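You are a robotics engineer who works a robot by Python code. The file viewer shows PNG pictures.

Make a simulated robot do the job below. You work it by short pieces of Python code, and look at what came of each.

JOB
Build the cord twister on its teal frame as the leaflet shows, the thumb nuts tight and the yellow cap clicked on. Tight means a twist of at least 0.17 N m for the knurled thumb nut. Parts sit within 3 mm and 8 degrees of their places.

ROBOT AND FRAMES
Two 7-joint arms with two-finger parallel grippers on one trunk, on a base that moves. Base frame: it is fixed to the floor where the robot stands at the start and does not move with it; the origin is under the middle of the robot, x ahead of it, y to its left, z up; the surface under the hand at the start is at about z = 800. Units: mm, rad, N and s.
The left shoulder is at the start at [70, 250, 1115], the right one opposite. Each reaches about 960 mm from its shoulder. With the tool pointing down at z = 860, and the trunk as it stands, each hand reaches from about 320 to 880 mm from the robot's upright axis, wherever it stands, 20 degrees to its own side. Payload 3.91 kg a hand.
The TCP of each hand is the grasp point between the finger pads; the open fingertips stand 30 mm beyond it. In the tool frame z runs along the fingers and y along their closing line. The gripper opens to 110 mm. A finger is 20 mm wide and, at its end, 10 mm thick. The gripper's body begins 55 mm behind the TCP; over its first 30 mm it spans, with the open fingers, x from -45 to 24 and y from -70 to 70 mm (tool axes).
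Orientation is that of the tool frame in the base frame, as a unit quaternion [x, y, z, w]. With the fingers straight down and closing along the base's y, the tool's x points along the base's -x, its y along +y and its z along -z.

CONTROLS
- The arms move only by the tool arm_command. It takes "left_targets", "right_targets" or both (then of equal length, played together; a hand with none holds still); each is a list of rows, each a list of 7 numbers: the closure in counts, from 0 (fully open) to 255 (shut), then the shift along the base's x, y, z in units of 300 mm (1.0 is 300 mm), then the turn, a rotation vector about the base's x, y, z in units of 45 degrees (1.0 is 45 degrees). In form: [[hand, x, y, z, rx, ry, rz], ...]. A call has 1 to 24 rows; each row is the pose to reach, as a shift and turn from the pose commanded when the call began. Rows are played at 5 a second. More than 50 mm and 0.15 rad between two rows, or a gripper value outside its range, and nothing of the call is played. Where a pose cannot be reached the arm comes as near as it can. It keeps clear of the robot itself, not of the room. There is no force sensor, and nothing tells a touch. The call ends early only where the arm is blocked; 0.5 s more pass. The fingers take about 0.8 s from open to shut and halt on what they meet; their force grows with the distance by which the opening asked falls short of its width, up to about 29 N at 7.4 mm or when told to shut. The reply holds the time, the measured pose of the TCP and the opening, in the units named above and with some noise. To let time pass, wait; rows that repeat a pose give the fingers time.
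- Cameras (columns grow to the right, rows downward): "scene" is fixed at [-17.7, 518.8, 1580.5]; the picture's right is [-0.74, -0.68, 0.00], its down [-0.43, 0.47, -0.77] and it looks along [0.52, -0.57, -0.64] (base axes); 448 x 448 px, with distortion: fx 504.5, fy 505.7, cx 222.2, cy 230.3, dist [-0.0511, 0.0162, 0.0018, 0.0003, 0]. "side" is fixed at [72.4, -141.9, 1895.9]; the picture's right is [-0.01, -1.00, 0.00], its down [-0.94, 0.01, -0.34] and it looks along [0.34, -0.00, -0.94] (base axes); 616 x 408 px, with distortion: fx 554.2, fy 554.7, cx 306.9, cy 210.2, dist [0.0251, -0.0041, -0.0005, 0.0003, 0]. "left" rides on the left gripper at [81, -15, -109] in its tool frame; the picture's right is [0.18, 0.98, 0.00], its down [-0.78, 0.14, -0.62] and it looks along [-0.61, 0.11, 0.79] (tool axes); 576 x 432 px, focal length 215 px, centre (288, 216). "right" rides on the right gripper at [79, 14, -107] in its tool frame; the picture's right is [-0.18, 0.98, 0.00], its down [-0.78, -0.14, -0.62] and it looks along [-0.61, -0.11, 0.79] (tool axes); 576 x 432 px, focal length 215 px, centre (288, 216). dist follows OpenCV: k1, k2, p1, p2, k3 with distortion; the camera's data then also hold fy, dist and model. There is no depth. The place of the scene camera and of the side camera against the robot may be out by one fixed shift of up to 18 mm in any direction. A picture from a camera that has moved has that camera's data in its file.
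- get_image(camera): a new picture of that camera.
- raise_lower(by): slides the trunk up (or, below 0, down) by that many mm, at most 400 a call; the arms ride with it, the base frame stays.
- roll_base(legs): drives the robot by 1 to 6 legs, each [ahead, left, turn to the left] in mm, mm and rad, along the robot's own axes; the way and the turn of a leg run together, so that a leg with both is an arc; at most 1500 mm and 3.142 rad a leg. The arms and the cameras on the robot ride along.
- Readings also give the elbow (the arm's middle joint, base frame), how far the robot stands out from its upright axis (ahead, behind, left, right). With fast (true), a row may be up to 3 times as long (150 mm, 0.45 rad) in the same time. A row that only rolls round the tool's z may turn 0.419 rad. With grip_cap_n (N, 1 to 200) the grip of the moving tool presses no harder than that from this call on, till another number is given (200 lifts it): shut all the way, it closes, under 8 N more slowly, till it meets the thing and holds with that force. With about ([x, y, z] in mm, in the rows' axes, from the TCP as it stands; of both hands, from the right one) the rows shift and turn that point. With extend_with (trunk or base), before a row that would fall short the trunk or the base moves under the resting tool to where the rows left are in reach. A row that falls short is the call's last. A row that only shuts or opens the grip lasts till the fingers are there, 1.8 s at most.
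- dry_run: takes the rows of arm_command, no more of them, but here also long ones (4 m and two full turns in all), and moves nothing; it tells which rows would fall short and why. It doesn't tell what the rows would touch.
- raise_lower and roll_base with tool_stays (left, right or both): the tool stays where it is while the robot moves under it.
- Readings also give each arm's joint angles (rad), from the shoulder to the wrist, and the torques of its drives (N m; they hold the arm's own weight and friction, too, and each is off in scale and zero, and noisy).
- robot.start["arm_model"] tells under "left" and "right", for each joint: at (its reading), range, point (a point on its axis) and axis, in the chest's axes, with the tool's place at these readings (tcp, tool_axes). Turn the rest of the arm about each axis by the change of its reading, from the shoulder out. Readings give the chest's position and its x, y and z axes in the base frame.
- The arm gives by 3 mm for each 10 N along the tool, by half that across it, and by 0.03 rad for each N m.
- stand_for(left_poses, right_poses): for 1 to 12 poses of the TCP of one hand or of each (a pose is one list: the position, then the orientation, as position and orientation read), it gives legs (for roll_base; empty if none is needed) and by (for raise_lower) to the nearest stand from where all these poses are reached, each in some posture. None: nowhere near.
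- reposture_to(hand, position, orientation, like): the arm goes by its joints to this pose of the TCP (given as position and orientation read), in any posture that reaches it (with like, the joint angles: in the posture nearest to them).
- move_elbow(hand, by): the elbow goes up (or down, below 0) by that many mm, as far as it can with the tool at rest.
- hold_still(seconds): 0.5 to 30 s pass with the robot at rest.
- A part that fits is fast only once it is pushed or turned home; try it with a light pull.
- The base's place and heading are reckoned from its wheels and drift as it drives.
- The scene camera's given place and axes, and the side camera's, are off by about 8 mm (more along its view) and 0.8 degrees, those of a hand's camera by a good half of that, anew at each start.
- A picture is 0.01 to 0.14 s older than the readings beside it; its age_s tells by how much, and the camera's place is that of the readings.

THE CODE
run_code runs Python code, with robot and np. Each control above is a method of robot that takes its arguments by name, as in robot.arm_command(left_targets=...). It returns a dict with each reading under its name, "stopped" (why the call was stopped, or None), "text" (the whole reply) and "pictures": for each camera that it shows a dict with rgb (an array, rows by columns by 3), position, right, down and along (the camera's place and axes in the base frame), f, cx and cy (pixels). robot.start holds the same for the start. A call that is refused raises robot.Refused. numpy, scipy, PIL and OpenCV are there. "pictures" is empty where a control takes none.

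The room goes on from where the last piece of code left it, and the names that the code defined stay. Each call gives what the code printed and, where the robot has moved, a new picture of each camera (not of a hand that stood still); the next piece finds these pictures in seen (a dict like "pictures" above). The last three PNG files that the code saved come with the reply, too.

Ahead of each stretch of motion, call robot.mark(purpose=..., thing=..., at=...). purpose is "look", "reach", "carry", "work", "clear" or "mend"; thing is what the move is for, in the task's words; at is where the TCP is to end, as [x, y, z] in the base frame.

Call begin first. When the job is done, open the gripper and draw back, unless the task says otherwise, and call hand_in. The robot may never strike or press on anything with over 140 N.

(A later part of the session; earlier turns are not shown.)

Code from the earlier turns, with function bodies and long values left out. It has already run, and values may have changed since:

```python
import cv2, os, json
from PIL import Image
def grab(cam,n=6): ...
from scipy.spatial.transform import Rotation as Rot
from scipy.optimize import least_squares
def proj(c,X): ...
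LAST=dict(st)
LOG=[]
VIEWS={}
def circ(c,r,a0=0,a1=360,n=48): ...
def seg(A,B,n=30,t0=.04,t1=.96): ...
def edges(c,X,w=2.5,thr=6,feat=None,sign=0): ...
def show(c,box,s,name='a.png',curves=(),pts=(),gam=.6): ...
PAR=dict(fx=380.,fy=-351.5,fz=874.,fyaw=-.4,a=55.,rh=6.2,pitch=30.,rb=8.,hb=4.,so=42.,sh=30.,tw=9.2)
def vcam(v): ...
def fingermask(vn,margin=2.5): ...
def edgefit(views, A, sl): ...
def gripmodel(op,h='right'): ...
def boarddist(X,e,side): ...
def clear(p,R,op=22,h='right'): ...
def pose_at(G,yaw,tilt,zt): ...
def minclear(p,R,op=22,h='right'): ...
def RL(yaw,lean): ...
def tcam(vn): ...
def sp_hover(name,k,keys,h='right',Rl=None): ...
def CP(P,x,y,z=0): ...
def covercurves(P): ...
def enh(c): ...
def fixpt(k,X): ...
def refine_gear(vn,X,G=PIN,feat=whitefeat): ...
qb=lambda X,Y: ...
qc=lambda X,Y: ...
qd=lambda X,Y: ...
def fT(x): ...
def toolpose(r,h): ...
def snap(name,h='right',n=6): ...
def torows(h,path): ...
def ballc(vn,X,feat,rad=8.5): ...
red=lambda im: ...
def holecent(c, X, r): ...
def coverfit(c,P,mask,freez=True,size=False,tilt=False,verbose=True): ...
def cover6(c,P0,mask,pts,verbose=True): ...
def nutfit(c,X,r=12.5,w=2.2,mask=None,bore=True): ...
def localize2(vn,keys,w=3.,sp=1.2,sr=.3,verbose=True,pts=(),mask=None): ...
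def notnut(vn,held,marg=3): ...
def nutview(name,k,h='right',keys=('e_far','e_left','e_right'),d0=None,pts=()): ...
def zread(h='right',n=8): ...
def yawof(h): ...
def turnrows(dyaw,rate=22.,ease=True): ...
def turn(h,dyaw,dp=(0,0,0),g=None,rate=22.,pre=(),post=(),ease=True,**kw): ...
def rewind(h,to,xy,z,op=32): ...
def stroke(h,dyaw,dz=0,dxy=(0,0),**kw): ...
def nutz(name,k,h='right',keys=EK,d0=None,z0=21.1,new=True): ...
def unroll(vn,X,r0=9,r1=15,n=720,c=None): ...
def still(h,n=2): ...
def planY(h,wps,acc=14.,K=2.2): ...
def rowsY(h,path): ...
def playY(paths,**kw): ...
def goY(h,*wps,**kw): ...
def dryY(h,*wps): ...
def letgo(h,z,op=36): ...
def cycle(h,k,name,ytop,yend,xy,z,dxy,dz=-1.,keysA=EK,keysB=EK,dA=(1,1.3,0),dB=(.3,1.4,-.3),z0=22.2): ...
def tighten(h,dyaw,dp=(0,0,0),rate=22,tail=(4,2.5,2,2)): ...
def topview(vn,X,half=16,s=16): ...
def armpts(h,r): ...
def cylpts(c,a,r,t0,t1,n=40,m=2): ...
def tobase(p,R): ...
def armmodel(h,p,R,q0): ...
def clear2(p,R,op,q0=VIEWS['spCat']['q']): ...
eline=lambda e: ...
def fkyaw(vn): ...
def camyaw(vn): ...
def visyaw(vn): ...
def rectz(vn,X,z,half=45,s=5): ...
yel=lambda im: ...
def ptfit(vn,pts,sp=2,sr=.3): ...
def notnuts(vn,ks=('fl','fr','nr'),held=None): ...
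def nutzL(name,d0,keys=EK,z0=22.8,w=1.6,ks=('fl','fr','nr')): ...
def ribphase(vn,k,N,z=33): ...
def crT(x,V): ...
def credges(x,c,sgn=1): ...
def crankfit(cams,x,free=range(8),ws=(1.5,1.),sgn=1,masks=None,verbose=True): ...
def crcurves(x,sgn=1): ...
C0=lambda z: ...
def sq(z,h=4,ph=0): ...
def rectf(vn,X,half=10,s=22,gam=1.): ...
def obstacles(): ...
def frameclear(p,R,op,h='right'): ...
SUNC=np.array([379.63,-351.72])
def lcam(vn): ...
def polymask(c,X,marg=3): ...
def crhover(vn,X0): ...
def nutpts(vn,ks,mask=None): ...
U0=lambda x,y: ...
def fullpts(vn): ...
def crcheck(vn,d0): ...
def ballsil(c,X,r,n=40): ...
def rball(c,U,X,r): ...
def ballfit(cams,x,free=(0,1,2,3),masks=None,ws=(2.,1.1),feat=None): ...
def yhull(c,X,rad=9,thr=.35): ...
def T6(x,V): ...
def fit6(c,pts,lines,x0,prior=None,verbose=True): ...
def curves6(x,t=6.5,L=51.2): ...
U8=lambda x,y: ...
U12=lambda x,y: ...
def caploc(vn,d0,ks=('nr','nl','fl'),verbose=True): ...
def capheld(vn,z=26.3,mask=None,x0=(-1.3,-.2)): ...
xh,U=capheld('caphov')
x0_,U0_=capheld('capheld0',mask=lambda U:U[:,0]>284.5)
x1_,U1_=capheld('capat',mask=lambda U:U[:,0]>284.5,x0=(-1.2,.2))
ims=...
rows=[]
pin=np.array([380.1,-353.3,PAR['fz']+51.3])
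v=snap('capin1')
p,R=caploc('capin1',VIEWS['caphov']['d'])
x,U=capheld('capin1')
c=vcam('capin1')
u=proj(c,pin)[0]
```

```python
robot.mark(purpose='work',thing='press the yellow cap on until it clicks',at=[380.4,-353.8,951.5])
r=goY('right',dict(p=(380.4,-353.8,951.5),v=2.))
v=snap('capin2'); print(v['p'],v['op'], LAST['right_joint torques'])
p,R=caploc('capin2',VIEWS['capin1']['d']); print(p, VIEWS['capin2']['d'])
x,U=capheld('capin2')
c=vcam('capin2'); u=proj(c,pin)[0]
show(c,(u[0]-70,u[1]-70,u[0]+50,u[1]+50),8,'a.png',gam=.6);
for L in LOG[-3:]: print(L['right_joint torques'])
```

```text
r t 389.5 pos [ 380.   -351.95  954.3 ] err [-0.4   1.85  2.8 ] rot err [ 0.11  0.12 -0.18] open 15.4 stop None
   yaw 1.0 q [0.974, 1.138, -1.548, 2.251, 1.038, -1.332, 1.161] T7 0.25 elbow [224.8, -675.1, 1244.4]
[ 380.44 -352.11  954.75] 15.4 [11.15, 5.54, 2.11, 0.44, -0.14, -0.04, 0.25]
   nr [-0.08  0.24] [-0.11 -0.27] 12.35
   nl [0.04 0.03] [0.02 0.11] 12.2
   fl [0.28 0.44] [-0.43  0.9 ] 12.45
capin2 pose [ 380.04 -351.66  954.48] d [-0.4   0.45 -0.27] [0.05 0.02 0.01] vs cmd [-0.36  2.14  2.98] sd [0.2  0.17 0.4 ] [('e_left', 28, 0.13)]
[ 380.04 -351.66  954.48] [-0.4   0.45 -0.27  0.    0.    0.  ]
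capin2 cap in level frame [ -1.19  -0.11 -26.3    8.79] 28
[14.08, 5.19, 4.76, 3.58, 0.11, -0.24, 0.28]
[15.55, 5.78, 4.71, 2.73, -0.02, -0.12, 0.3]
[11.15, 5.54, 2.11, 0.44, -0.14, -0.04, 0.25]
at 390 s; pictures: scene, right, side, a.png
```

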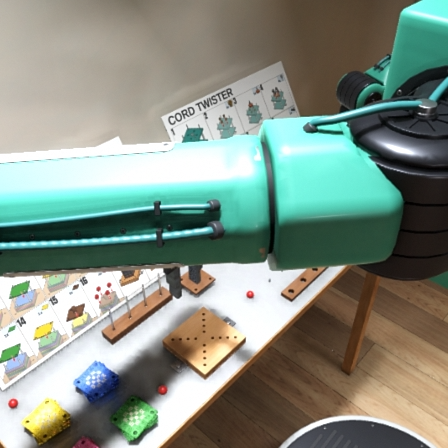

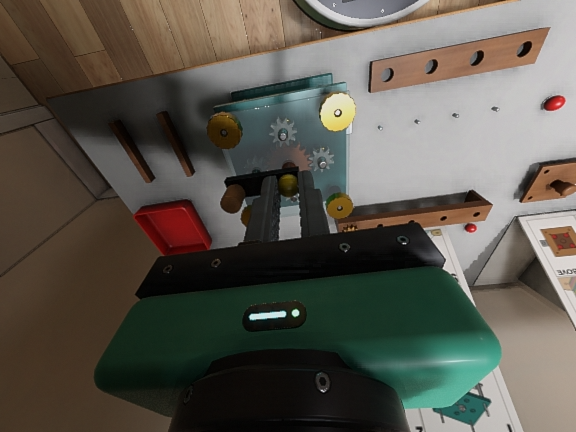

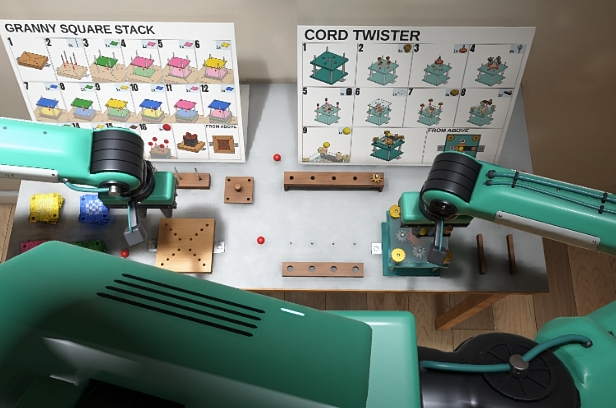

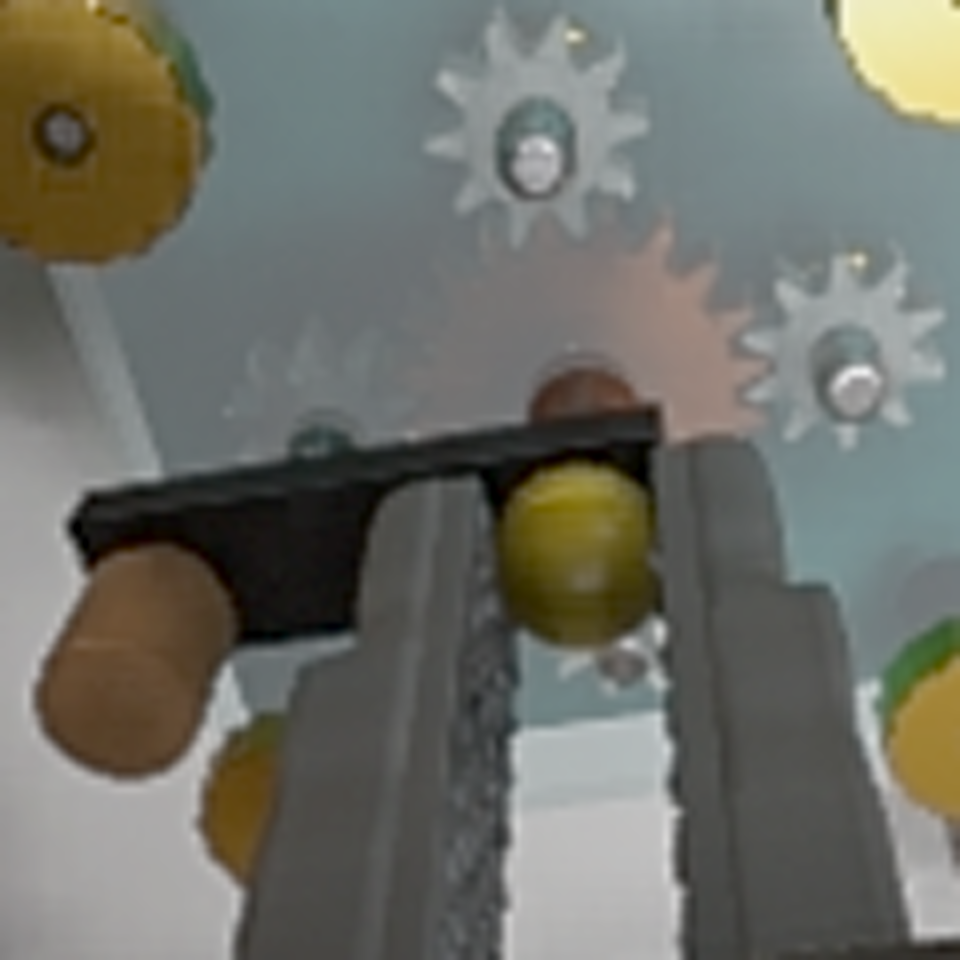

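```python
r=goY('right',dict(p=(380.8,-354.3,946.8),v=2.))
v=snap('capin3'); print(v['p'],v['op'], LAST['right_joint torques'])
p,R=caploc('capin3',VIEWS['capin2']['d']); print(p, VIEWS['capin3']['d'])
x,U=capheld('capin3')
c=vcam('capin3'); u=proj(c,pin)[0]
show(c,(u[0]-70,u[1]-70,u[0]+50,u[1]+50),8,'a.png',gam=.6);
```

```text
r t 390.7 pos [ 379.8  -353.05  954.7 ] err [-1.    1.25  7.9 ] rot err [ 0.11  0.23 -0.18] open 15.4 stop None
   yaw 1.0 q [0.97, 1.138, -1.548, 2.248, 1.04, -1.33, 1.157] T7 0.17 elbow [224.8, -675.1, 1244.4]
[ 380.36 -352.65  954.88] 15.4 [9.7, 5.1, 0.85, -2.95, -0.51, 0.1, 0.17]
   nr [-0.17  0.16] [ 0.11 -0.16] 12.38
   nl [-0.02  0.02] [0.04 0.22] 12.23
   fl [0.31 0.37] [-0.21  0.93] 12.46
capin3 pose [ 379.99 -351.69  954.67] d [-0.37  0.96 -0.22] [0.07 0.02 0.02] vs cmd [-0.81  2.61  7.87] sd [0.2  0.17 0.4 ] [('e_left', 28, 0.1)]
[ 379.99 -351.69  954.67] [-0.37  0.96 -0.22  0.    0.    0.  ]
capin3 cap in level frame [ -1.19  -0.11 -26.3    8.78] 29
at 391 s; pictures: scene, side, a.png
```

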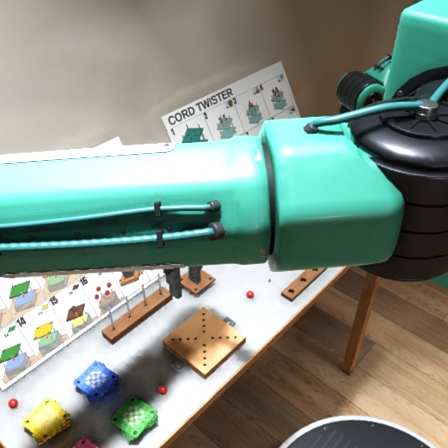

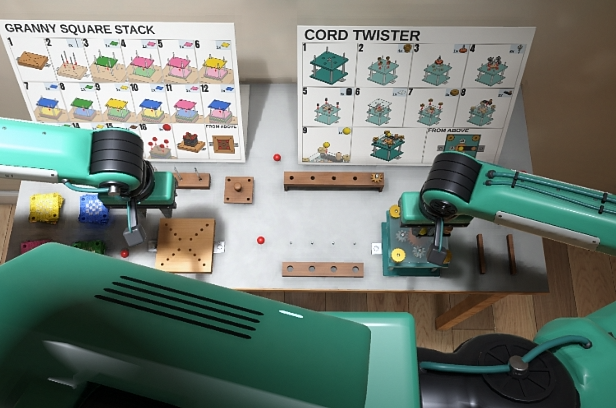

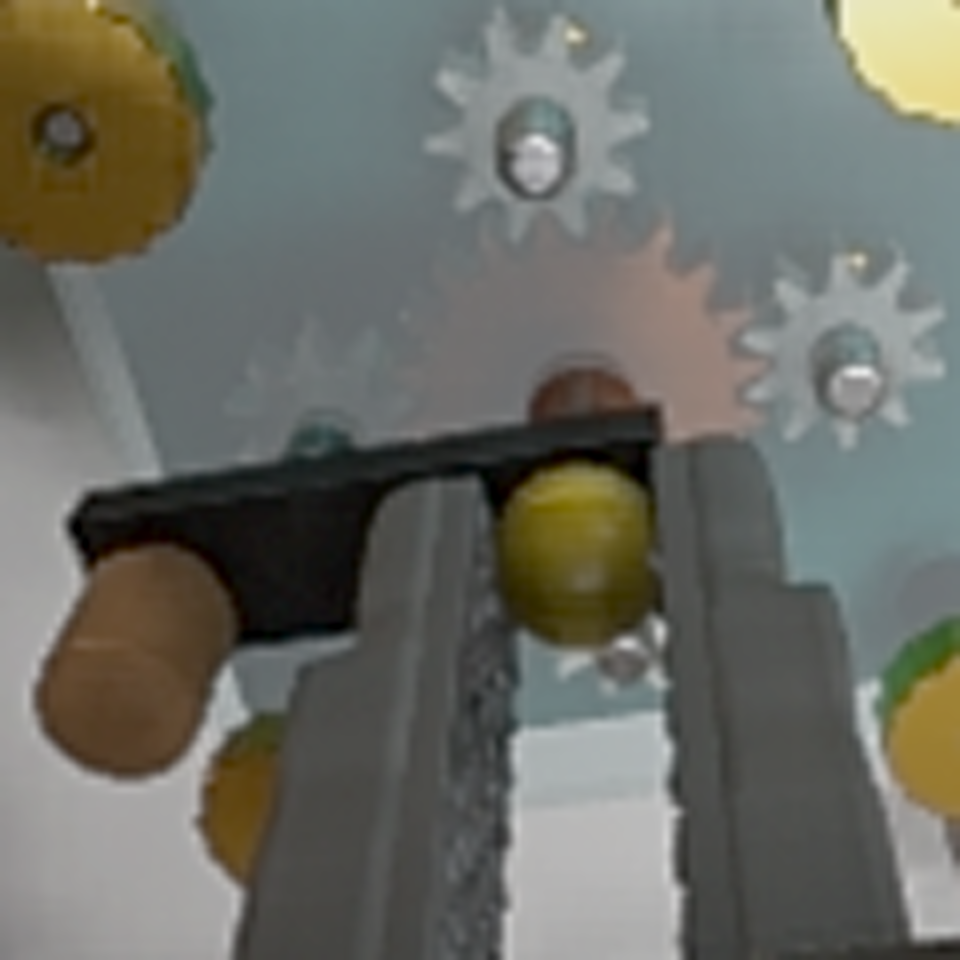

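```python
c=vcam('capin3'); 
x0=np.array([379.6,-351.7,PAR['fz']+43.5,-89.3,0,0])
show(c,(u[0]-70,u[1]-35,u[0]+25,u[1]+40),11,'a.png',curves=curves6(x0,t=7),gam=.45);
show(c,(u[0]-70,u[1]-35,u[0]+25,u[1]+40),11,'b.png',gam=.45);
print(u)
```

```text
[286.31 186.55]
at 391 s; pictures: a.png, b.png
```

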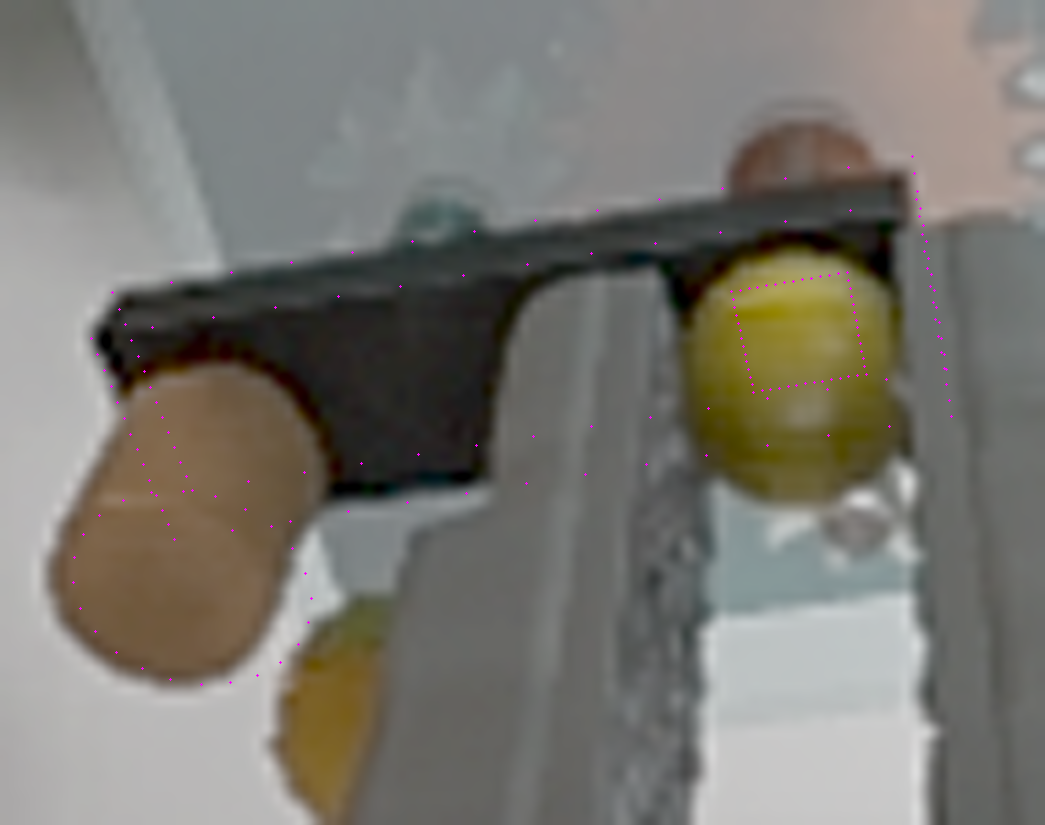

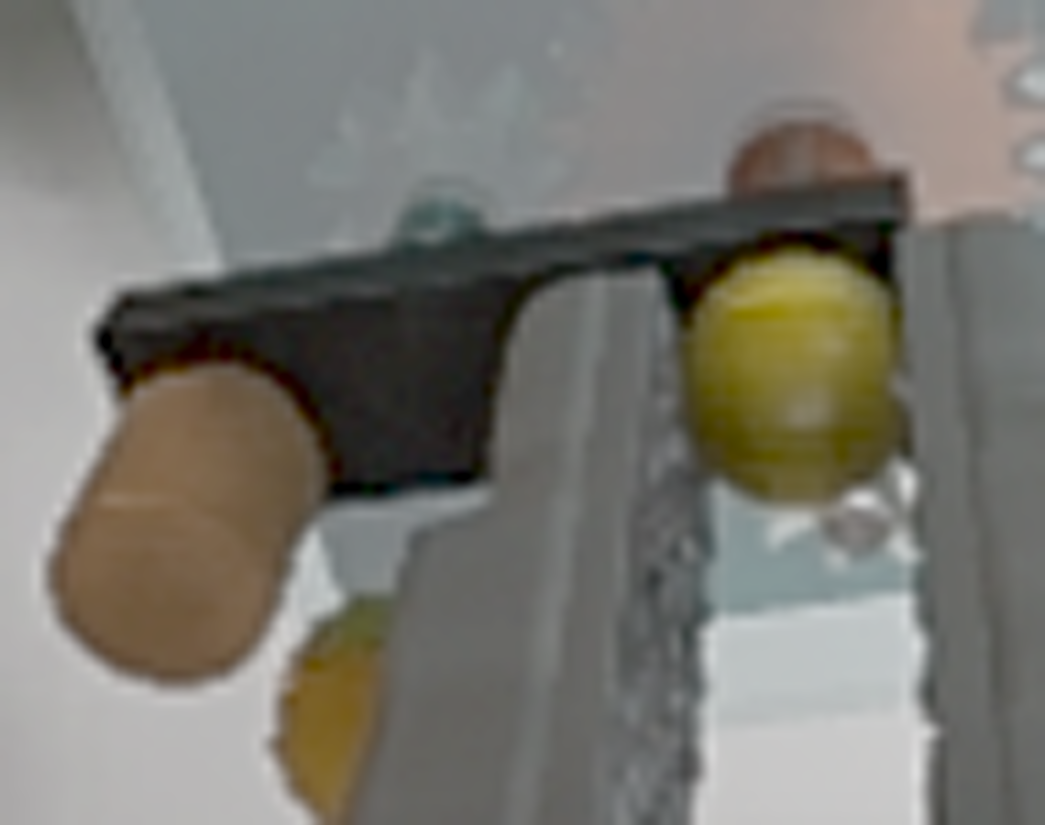

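```python
Z=lambda P,o=(216,151),s=11:(np.array(P,float)+.5)/s-.5+np.array(o)
def crankfit(vn,x,w=(2,1.2,1.)):
    c=vcam(vn); x=np.array(x,float); fm=fingermask(vn,1)
    for w_ in w:
        # knob top circle outline (far half) and straight edges
        lines=[]
        for ab in ([[-9,-9,-7],[46,-9,-7]],):
            a,b=T6(x,ab); U=edges(c,seg(a,b,40,0,1),w_,thr=3); lines.append((ab,U))
        yield lines
pts=[([42,0,22],Z((163,592))),([-10,-9,-7],Z((907,172)))]
lines=[([[-10,-9,-7],[51,-9,-7]],Z([(135,291),(300,266),(500,234),(700,203),(880,175)])),([[-10,-9,0],[51,-9,0]],Z([(170,330),(350,302),(550,270),(750,238),(880,218)])),([[-10,9,0],[51,9,0]],Z([(340,498),(480,481)]))]
x=fit6(c,pts,lines,x0,prior=(x0,np.array([.7,.7,1.5,5,20,5])))
show(c,(u[0]-70,u[1]-35,u[0]+25,u[1]+40),11,'a.png',curves=curves6(x,t=7),gam=.45);
XCR=x
```

```text
[ 379.68 -352.67  921.67  -85.69    9.47   -0.78] above plate 45.29 sd [0.58 0.36 1.23 2.34 4.68 1.19] res 2.3
at 391 s; pictures: a.png
```

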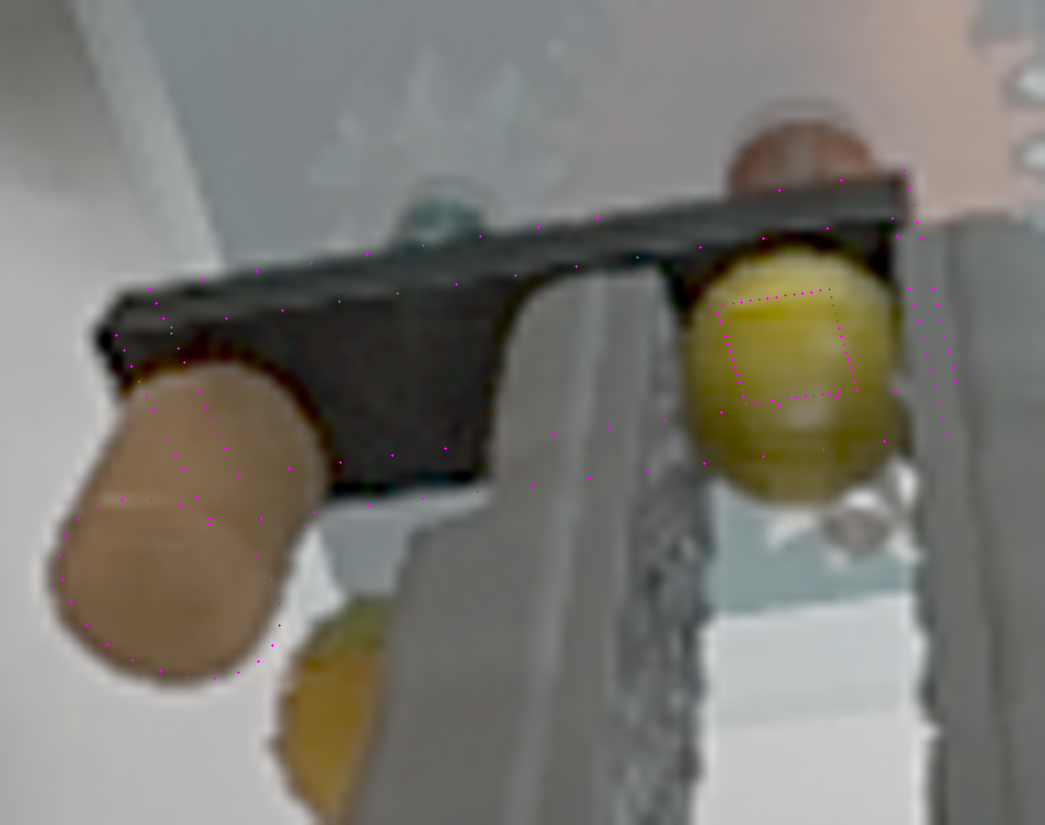

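```python
ks=list(VIEWS.keys()); print(ks[-30:])
for k in ks[-16:]: print(k, VIEWS[k]['p']+VIEWS[k].get('d',np.zeros(6))[:3], VIEWS[k]['op'])
ims=[]
for vn in ks[-16:]:
    if VIEWS[vn]['h']!='right': continue
    c=vcam(vn); uu=proj(c,np.array([379.6,-372,PAR['fz']+48]))[0]
    if not(40<uu[0]<530 and 40<uu[1]<390): continue
    im=show(c,(uu[0]-55,uu[1]-40,uu[0]+55,uu[1]+40),4,None,gam=.5); cv2.putText(im,vn,(5,20),0,.7,(255,0,0),2); ims.append(im[:316,:436])
while len(ims)%3: ims.append(0*ims[0])
Image.fromarray(np.vstack([np.hstack(ims[i:i+3]) for i in range(0,len(ims),3)])).save('a.png')
```

```text
['nDat', 'nDheld0', 'nDhov', 'nDin', 'nDs1b', 'nDs2a', 'nDs2b', 'nDs3a', 'nDs3b', 'nDs4a', 'nDs4b', 'nDs5a', 'nDs5b', 'nDs5t0', 'nDs5t1', 'crpre', 'crat', 'crheld0', 'crhov', 'crmid', 'crin', 'crin2', 'crrel', 'cappre', 'capat', 'capheld0', 'caphov', 'capin1', 'capin2', 'capin3']
nDs5t1 [ 338.24 -309.79  930.98] 23.9
crpre [ 465.25 -418.52  865.93] 73.4
crat [ 467.95 -418.44  831.54] 73.4
crheld0 [ 467.26 -419.08  829.86] 60.9
crhov [ 379.89 -372.68  965.46] 60.9
crmid [ 381.55 -372.77  947.14] 60.9
crin [ 381.3  -372.41  944.23] 60.9
crin2 [ 381.28 -372.36  944.13] 60.9
crrel [ 380.84 -372.44  943.46] 73.9
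cappre [ 463.51 -290.64  861.95] 28.8
capat [ 463.72 -291.27  831.34] 28.8
capheld0 [ 463.33 -291.16  831.64] 15.5
caphov [ 380.53 -351.26  967.9 ] 15.4
capin1 [ 380.54 -353.21  957.94] 15.4
capin2 [ 380.04 -351.66  954.48] 15.4
capin3 [ 379.99 -351.69  954.67] 15.4
at 391 s; pictures: a.png
```

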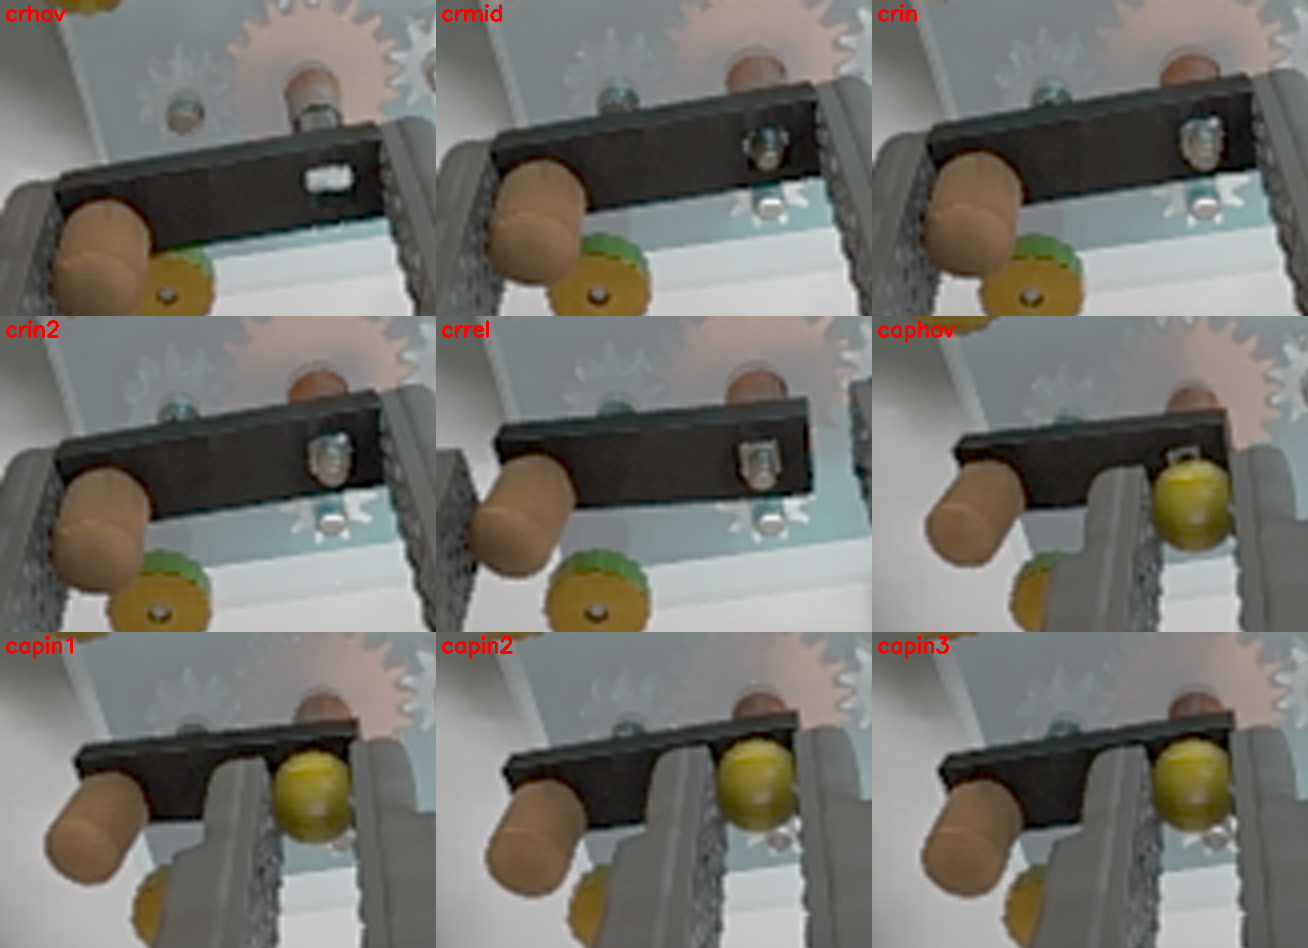

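```python
def knobsil(c,x,K,H,r=8.):
    # two side lines and the visible outline of the top rim
    Rr=Rot.from_euler('ZYX',x[3:6],degrees=True); o=Rr.inv().apply(c['position']-x[:3])-[K,0,0]
    a0=np.arctan2(o[1],o[0]); da=np.arccos(r/np.hypot(o[0],o[1]))
    P=lambda a,z:np.c_[K+r*np.cos(a)+0*z,r*np.sin(a)+0*z,z+0*a]
    z=np.linspace(3,H-1,14); 
    return [T6(x,P(a0+da,z)),T6(x,P(a0-da,z)),T6(x,P(np.linspace(a0+da,a0+2*np.pi-da,30),H)),T6(x,P(np.linspace(a0-1.1,a0+1.1,20),0.))]
def crcurves(c,x,g):
    K,H,L,r=g
    S=lambda a,b,n=20:seg(*T6(x,[a,b]),n,0,1)
    return knobsil(c,x,K,H,r)+[S([-9,-9,-7],[L-1,-9,-7],50),S([L,-9,-6],[L,-9,-1],5),S([L,-8,0],[L,-3,0],6),S([12,9,0],[33,9,0],20),S([-10,-9,-6.5],[-10,-9,-.5],5)]
for vn,x in (('crin2',np.array([379.6,-351.7,PAR['fz']+43.5,-89.3,0,0])),('capin3',np.array([379.6,-351.9,PAR['fz']+44.5,-88,4,0]))):
    c=vcam(vn); uu=proj(c,np.array([379.6,-372,PAR['fz']+48]))[0]
    show(c,(uu[0]-50,uu[1]-35,uu[0]+50,uu[1]+40),11,vn+'.png',curves=crcurves(c,x,(42,22,51.2,8)),gam=.45);
```

```text
at 391 s; pictures: crin2.png, capin3.png
```

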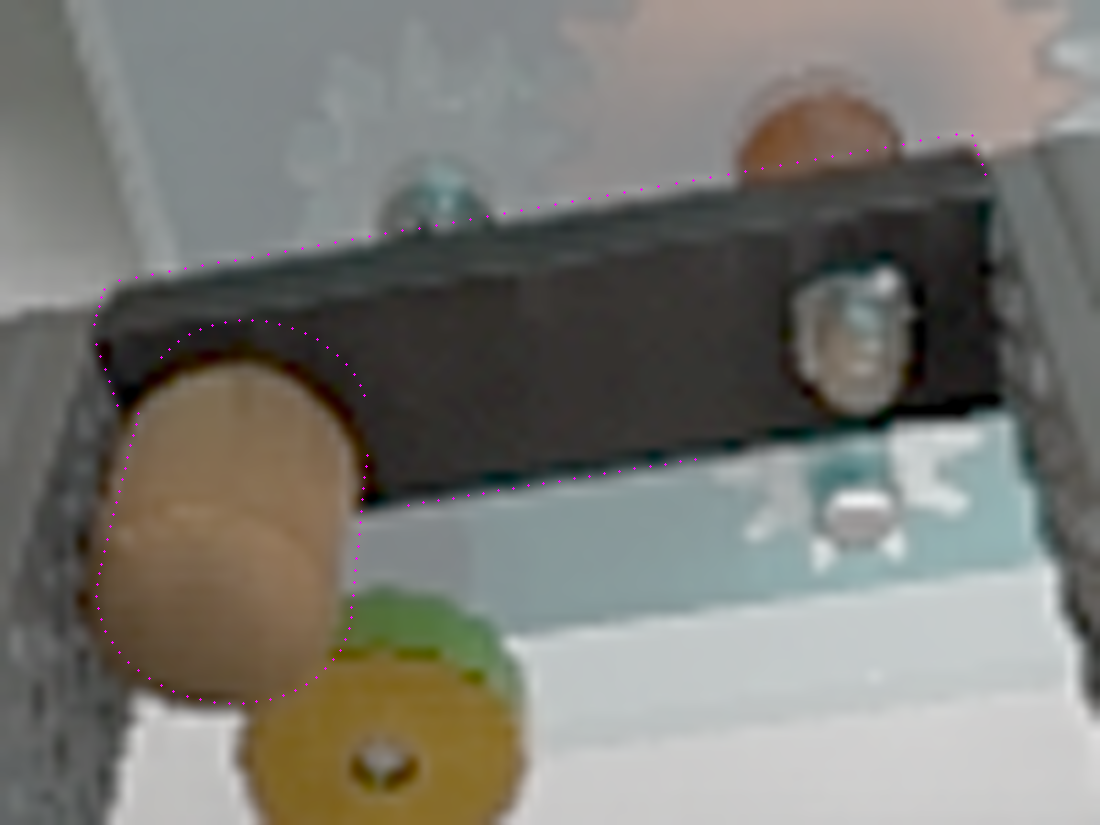

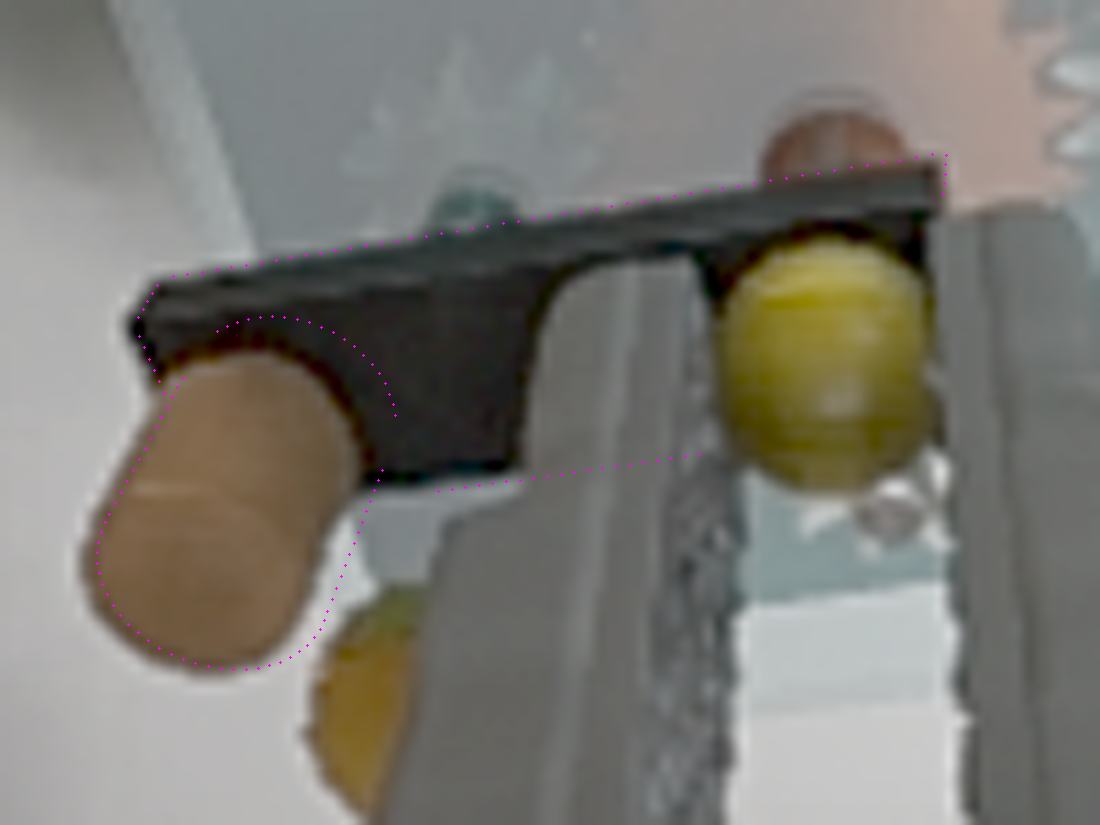

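```python
def knobsil(c,x,K,H,r,B):
    Rr=Rot.from_euler('ZYX',x[3:6],degrees=True); o=Rr.inv().apply(c['position']-x[:3])-[K,0,0]
    a0=np.arctan2(o[1],o[0]); da=np.arccos(r/np.hypot(o[0],o[1]))
    P=lambda a,z:np.c_[K+r*np.cos(a)+0*z,r*np.sin(a)+0*z,z+0*a]
    z=np.linspace(B+1,H-1,14); 
    return [T6(x,P(a0+da,z)),T6(x,P(a0-da,z)),T6(x,P(np.linspace(a0+da,a0+2*np.pi-da,30),H)),T6(x,P(np.linspace(a0-1.1,a0+1.1,20),B))]
def crcurves(c,x,g):
    K,H,L,r,B,W,t=g
    S=lambda a,b,n=20:seg(*T6(x,[a,b]),n,0,1)
    return knobsil(c,x,K,H,r,B)+[S([-9,-W,-t],[L-1,-W,-t],50),S([L,-W,-t+1],[L,-W,-1],5),S([L,-W+1,0],[L,-W+5,0],6),S([12,W,0],[33,W,0],20),S([-10,-W,-t+.5],[-10,-W,-.5],5)]
def pdist(c,X,U):
    u=proj(c,X); 
    if len(U)==0: return np.zeros(0)
    a=u[:-1]; d=np.diff(u,axis=0); m=(a+u[1:])/2
    i=np.argmin(((U[:,None]-m[None])**2).sum(-1),1); n=np.c_[d[i,1],-d[i,0]]/np.linalg.norm(d[i],axis=1)[:,None]
    return ((U-a[i])*n).sum(1)
def getU(vn,x,g,w,use=None):
    c=vcam(vn); fm=fingermask(vn,2); out=[]
    for j,X in enumerate(crcurves(c,x,g)):
        U=edges(c,X,w,thr=4) if(use is None or j in use) else np.zeros((0,2))
        out.append(U[fm(U)] if len(U) else U)
    return out
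def crres(vn,x,g,Us):
    c=vcam(vn); return np.concatenate([pdist(c,X,U) for X,U in zip(crcurves(c,x,g),Us)])
g=np.array([42.5,22,51.2,7.8,4,8.7,6.5])
x=np.array([379.8,-351.7,PAR['fz']+43.5,-89.3,0,0])
# calibrate on crin2 + crhov (level)
for w in (2.5,1.5,1.2):
    Us=getU('crin2',x,g,w)
    def f(v):
        xx=x.copy(); xx[[0,1,3]]=v[:3]; 
        return np.r_[crres('crin2',xx,v[3:],Us)/.25,(v[:2]-[379.7,-351.7])/.4,(v[3:]-[42.5,22,51.2,7.8,4,8.8,6.8])/[2,2,.5,1,2,.5,1]]
    s=least_squares(f,np.r_[x[[0,1,3]],g],loss='soft_l1'); x[[0,1,3]]=s.x[:3]; g=s.x[3:]
print(x,g,[len(U) for U in Us]); GCR=g.copy(); XL=x.copy()
c=vcam('crin2'); uu=proj(c,np.array([379.6,-372,PAR['fz']+48]))[0]
show(c,(uu[0]-50,uu[1]-35,uu[0]+50,uu[1]+40),11,'a.png',curves=crcurves(c,x,g),gam=.45);
def crfit(vn,x,sd=(.7,.7,2,5,20,3),ws=(3,2,1.5,1.2),use=None,name=None):
    x0=np.array(x,float); x=x0.copy(); pr=np.r_[XL[:3],XL[3],0,0]
    for w in ws:
        Us=getU(vn,x,GCR,w,use)
        s=least_squares(lambda v:np.r_[crres(vn,v,GCR,Us)/.3,(v-pr)/np.array(sd)],x,loss='soft_l1'); x=s.x
    print(vn,x,'top above plate',round(x[2]-PAR['fz'],2),'sd',np.sqrt(np.diag(np.linalg.inv(s.jac.T@s.jac))),'rms',np.sqrt(np.mean(s.fun**2)).round(2),[len(U) for U in Us])
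    if name:
        c=vcam(vn); uu=proj(c,np.array([379.6,-372,PAR['fz']+48]))[0]
        show(c,(uu[0]-50,uu[1]-35,uu[0]+50,uu[1]+40),11,name,curves=crcurves(c,x,GCR),gam=.45)
    return x
x3=crfit('capin3',[379.6,-351.9,PAR['fz']+44.5,-88,5,0],name='b.png')
x2=crfit('capin2',x3)
x1=crfit('capin1',[379.8,-353,PAR['fz']+45.5,-89,12,0],name='c.png')
xr=crfit('crrel',x1)
```

```text
[ 380.05 -351.7   919.89  -89.79    0.      0.  ] [42.62 23.01 51.2   7.75  5.43  8.8   6.59] [0, 14, 16, 17, 48, 0, 0, 20, 0]
capin3 [ 379.21 -352.19  921.25  -88.63    3.08    0.74] top above plate 44.86 sd [0.16 0.12 0.3  0.19 0.36 0.34] rms 0.67 [14, 13, 30, 20, 50, 5, 6, 0, 4]
capin2 [ 379.3  -352.18  921.11  -88.53    3.36    0.73] top above plate 44.72 sd [0.17 0.12 0.31 0.19 0.36 0.34] rms 0.68 [14, 14, 30, 20, 50, 5, 6, 0, 4]
capin1 [ 379.82 -353.34  921.95  -89.09   10.15    0.44] top above plate 45.56 sd [0.2  0.15 0.4  0.21 0.42 0.36] rms 0.78 [14, 14, 30, 20, 50, 5, 6, 0, 3]
crrel [ 379.72 -353.79  921.73  -88.85   10.61    0.26] top above plate 45.35 sd [0.19 0.   0.37 0.23 0.4  0.29] rms 0.7 [5, 13, 15, 20, 50, 5, 6, 20, 5]
at 391 s; pictures: a.png, b.png, c.png
```

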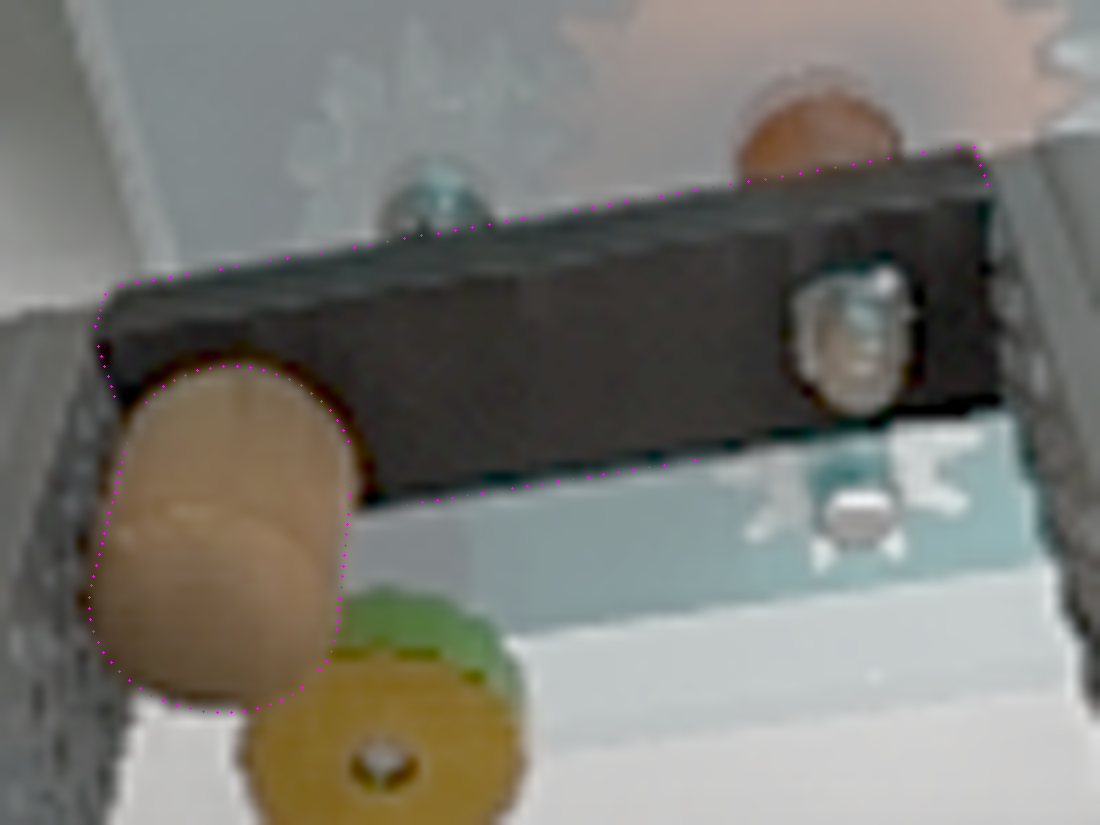

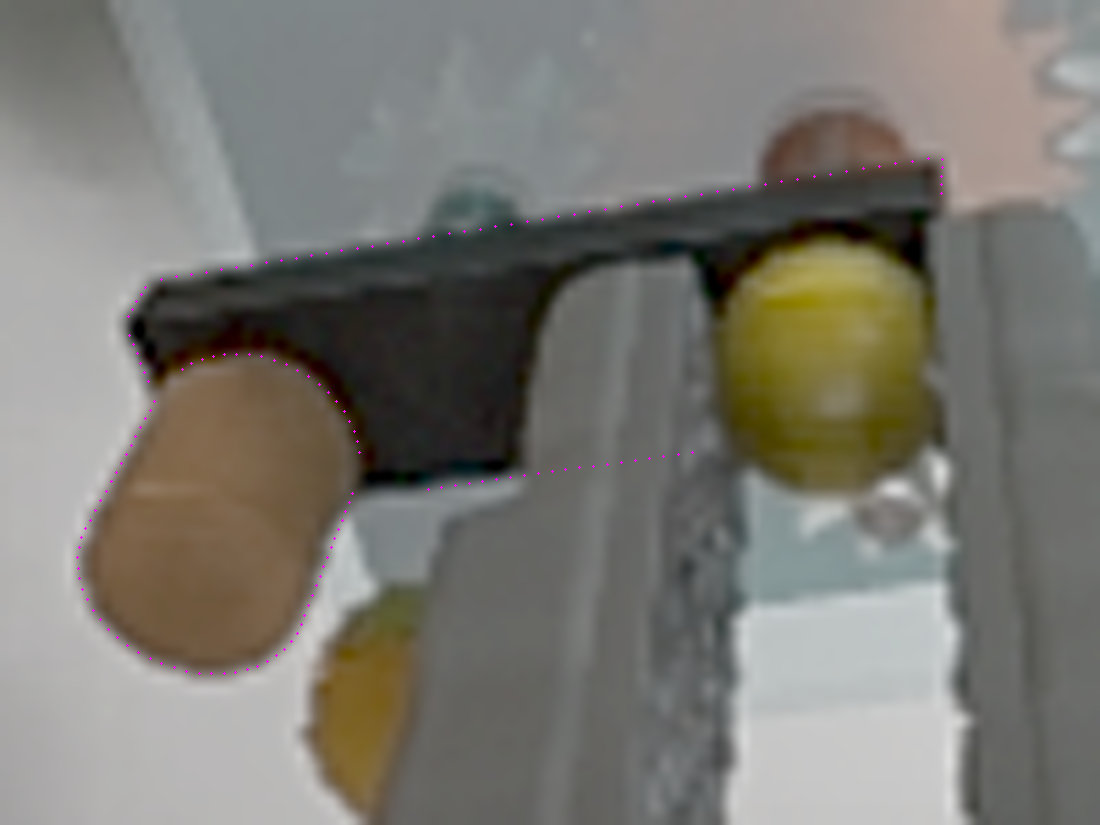

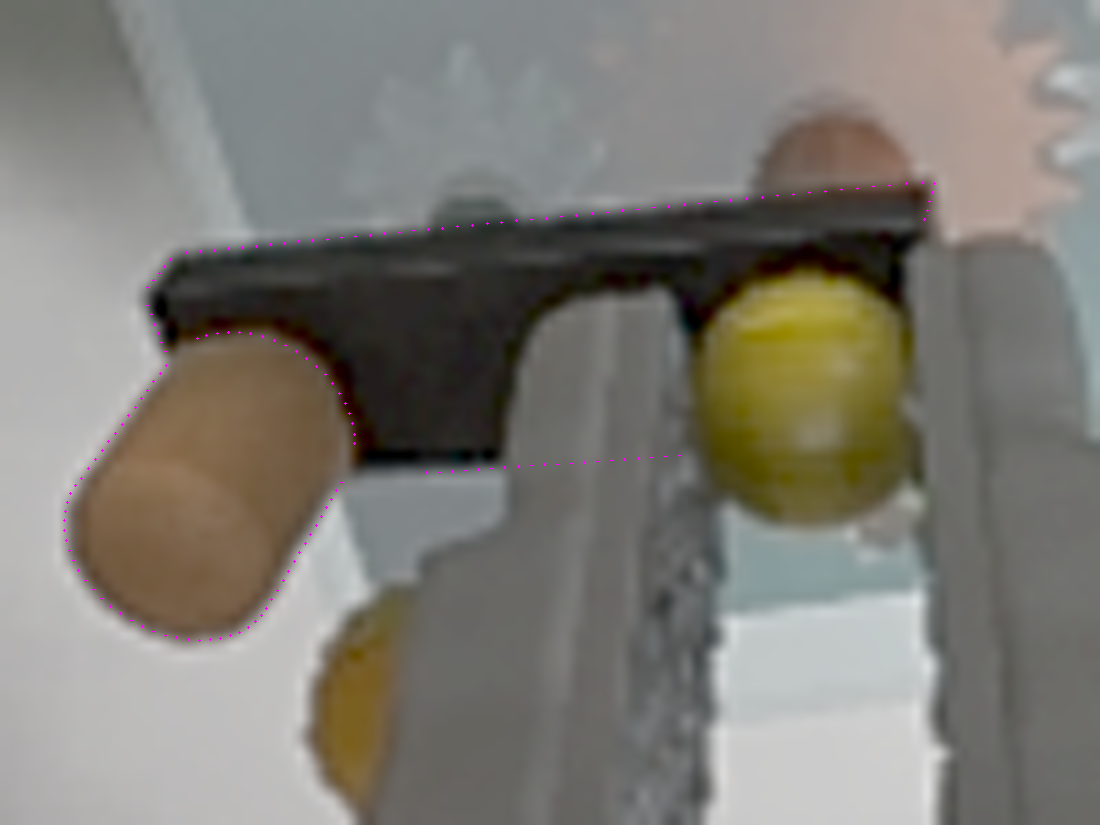

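```python
robot.mark(purpose='work',thing='light pull on the yellow cap to check the click',at=[379.9,-353.4,958.6])
r=goY('right',dict(p=(380.0,-353.4,954),v=4,r=1),dict(p=(379.9,-353.4,958.6),v=2.))
v=snap('cappull'); print(v['p'],v['op'], LAST['right_joint torques'])
p,R=caploc('cappull',VIEWS['capin2']['d']); print(p, VIEWS['cappull']['d'])
x,U=capheld('cappull')
xp=crfit('cappull',x3+[0,0,1.5,0,0,0],sd=(.7,.7,4,5,20,3),name='a.png')
```

```text
r t 392.2 pos [ 381.5  -352.85  959.6 ] err [1.6  0.55 1.  ] rot err [ 0.11  0.12 -0.18] open 15.4 stop None
   yaw 1.0 q [0.977, 1.141, -1.541, 2.258, 1.047, -1.342, 1.161] T7 0.21 elbow [221.2, -675.1, 1242.6]
[ 381.75 -353.39  959.53] 15.4 [15.14, 5.81, 3.85, 4.12, -0.04, -0.26, 0.21]
   nr [-0.06  0.1 ] [ 0.29 -0.16] 12.37
   nl [-0.04  0.12] [-0.07  0.21] 12.22
   fl [0.21 0.38] [0.45 0.27] 12.42
cappull pose [ 380.78 -351.75  959.35] d [-0.97  1.63 -0.18] [0.1  0.02 0.01] vs cmd [0.88 1.65 0.75] sd [0.21 0.18 0.41] [('e_left', 28, 0.11)]
[ 380.78 -351.75  959.35] [-0.97  1.63 -0.18  0.    0.    0.  ]
cappull cap in level frame [ -1.22  -0.11 -26.3    8.8 ] 28
cappull [ 379.37 -352.37  922.14  -89.22    9.05    0.29] top above plate 45.76 sd [0.19 0.13 0.38 0.2  0.4  0.34] rms 0.79 [14, 14, 30, 20, 50, 5, 6, 0, 5]
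at 392 s; pictures: scene, right, side, a.png
```

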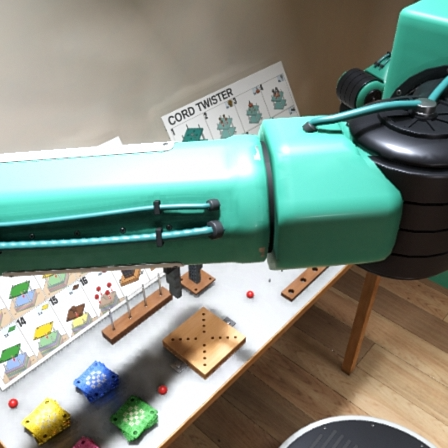

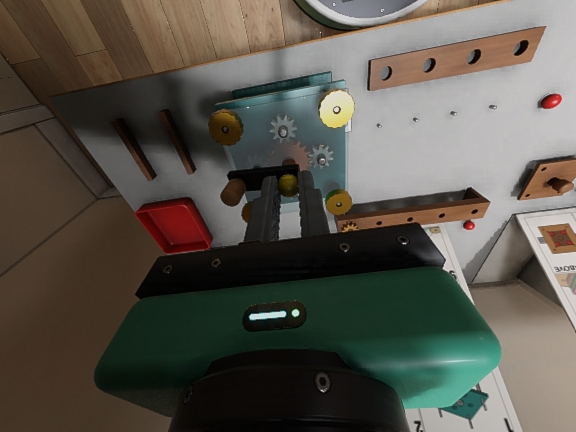

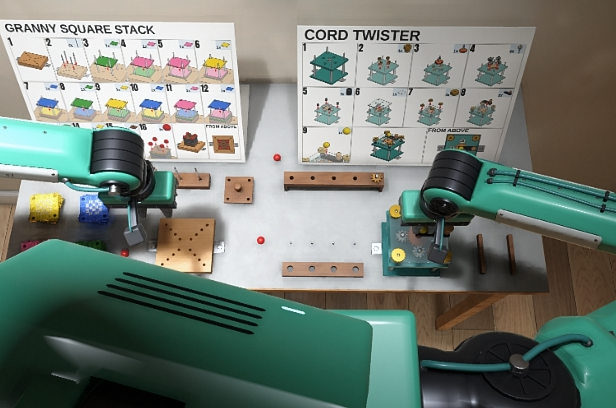

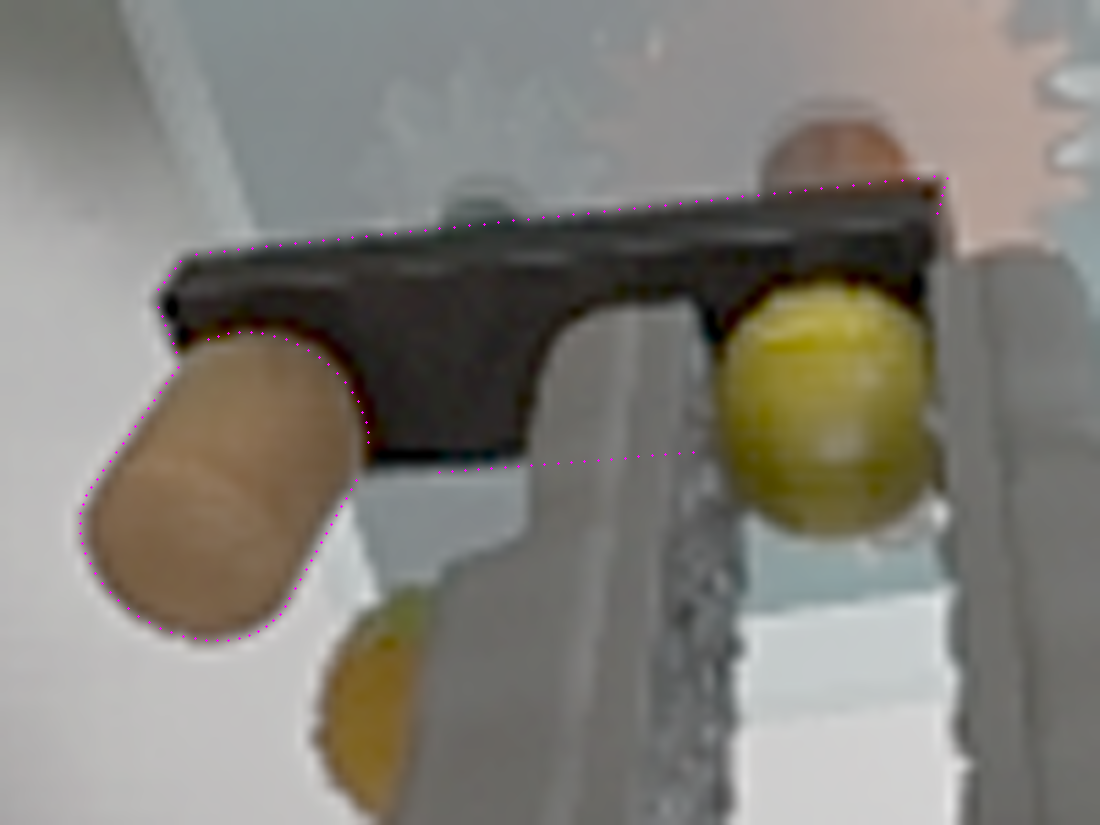

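```python
ims=[]
for vn in ['cappre','capat','capheld0','caphov','capin1','capin2','capin3','cappull']:
    lc=lcam(vn)
    if vn=='cappre':
        c=vcam(vn); uu=proj(c,np.array([462.3,-291.2,805.2]))[0]
    else: c=lc; uu=proj(lc,np.array([-1.1,-.1,-26.3]))[0]
    uu=np.round(uu); im=show(c,(uu[0]-17,uu[1]-17,uu[0]+17,uu[1]+17),10,None,gam=.6); cv2.putText(im,vn,(5,20),0,.7,(255,0,0),2); ims.append(im)
Image.fromarray(np.vstack([np.hstack(ims[:4]),np.hstack(ims[4:])])).save('a.png')
s_=grab('side',10)
show(s_,(295,115,425,170),10,'b.png',gam=1.);
```

```text
at 392 s; pictures: a.png, b.png
```

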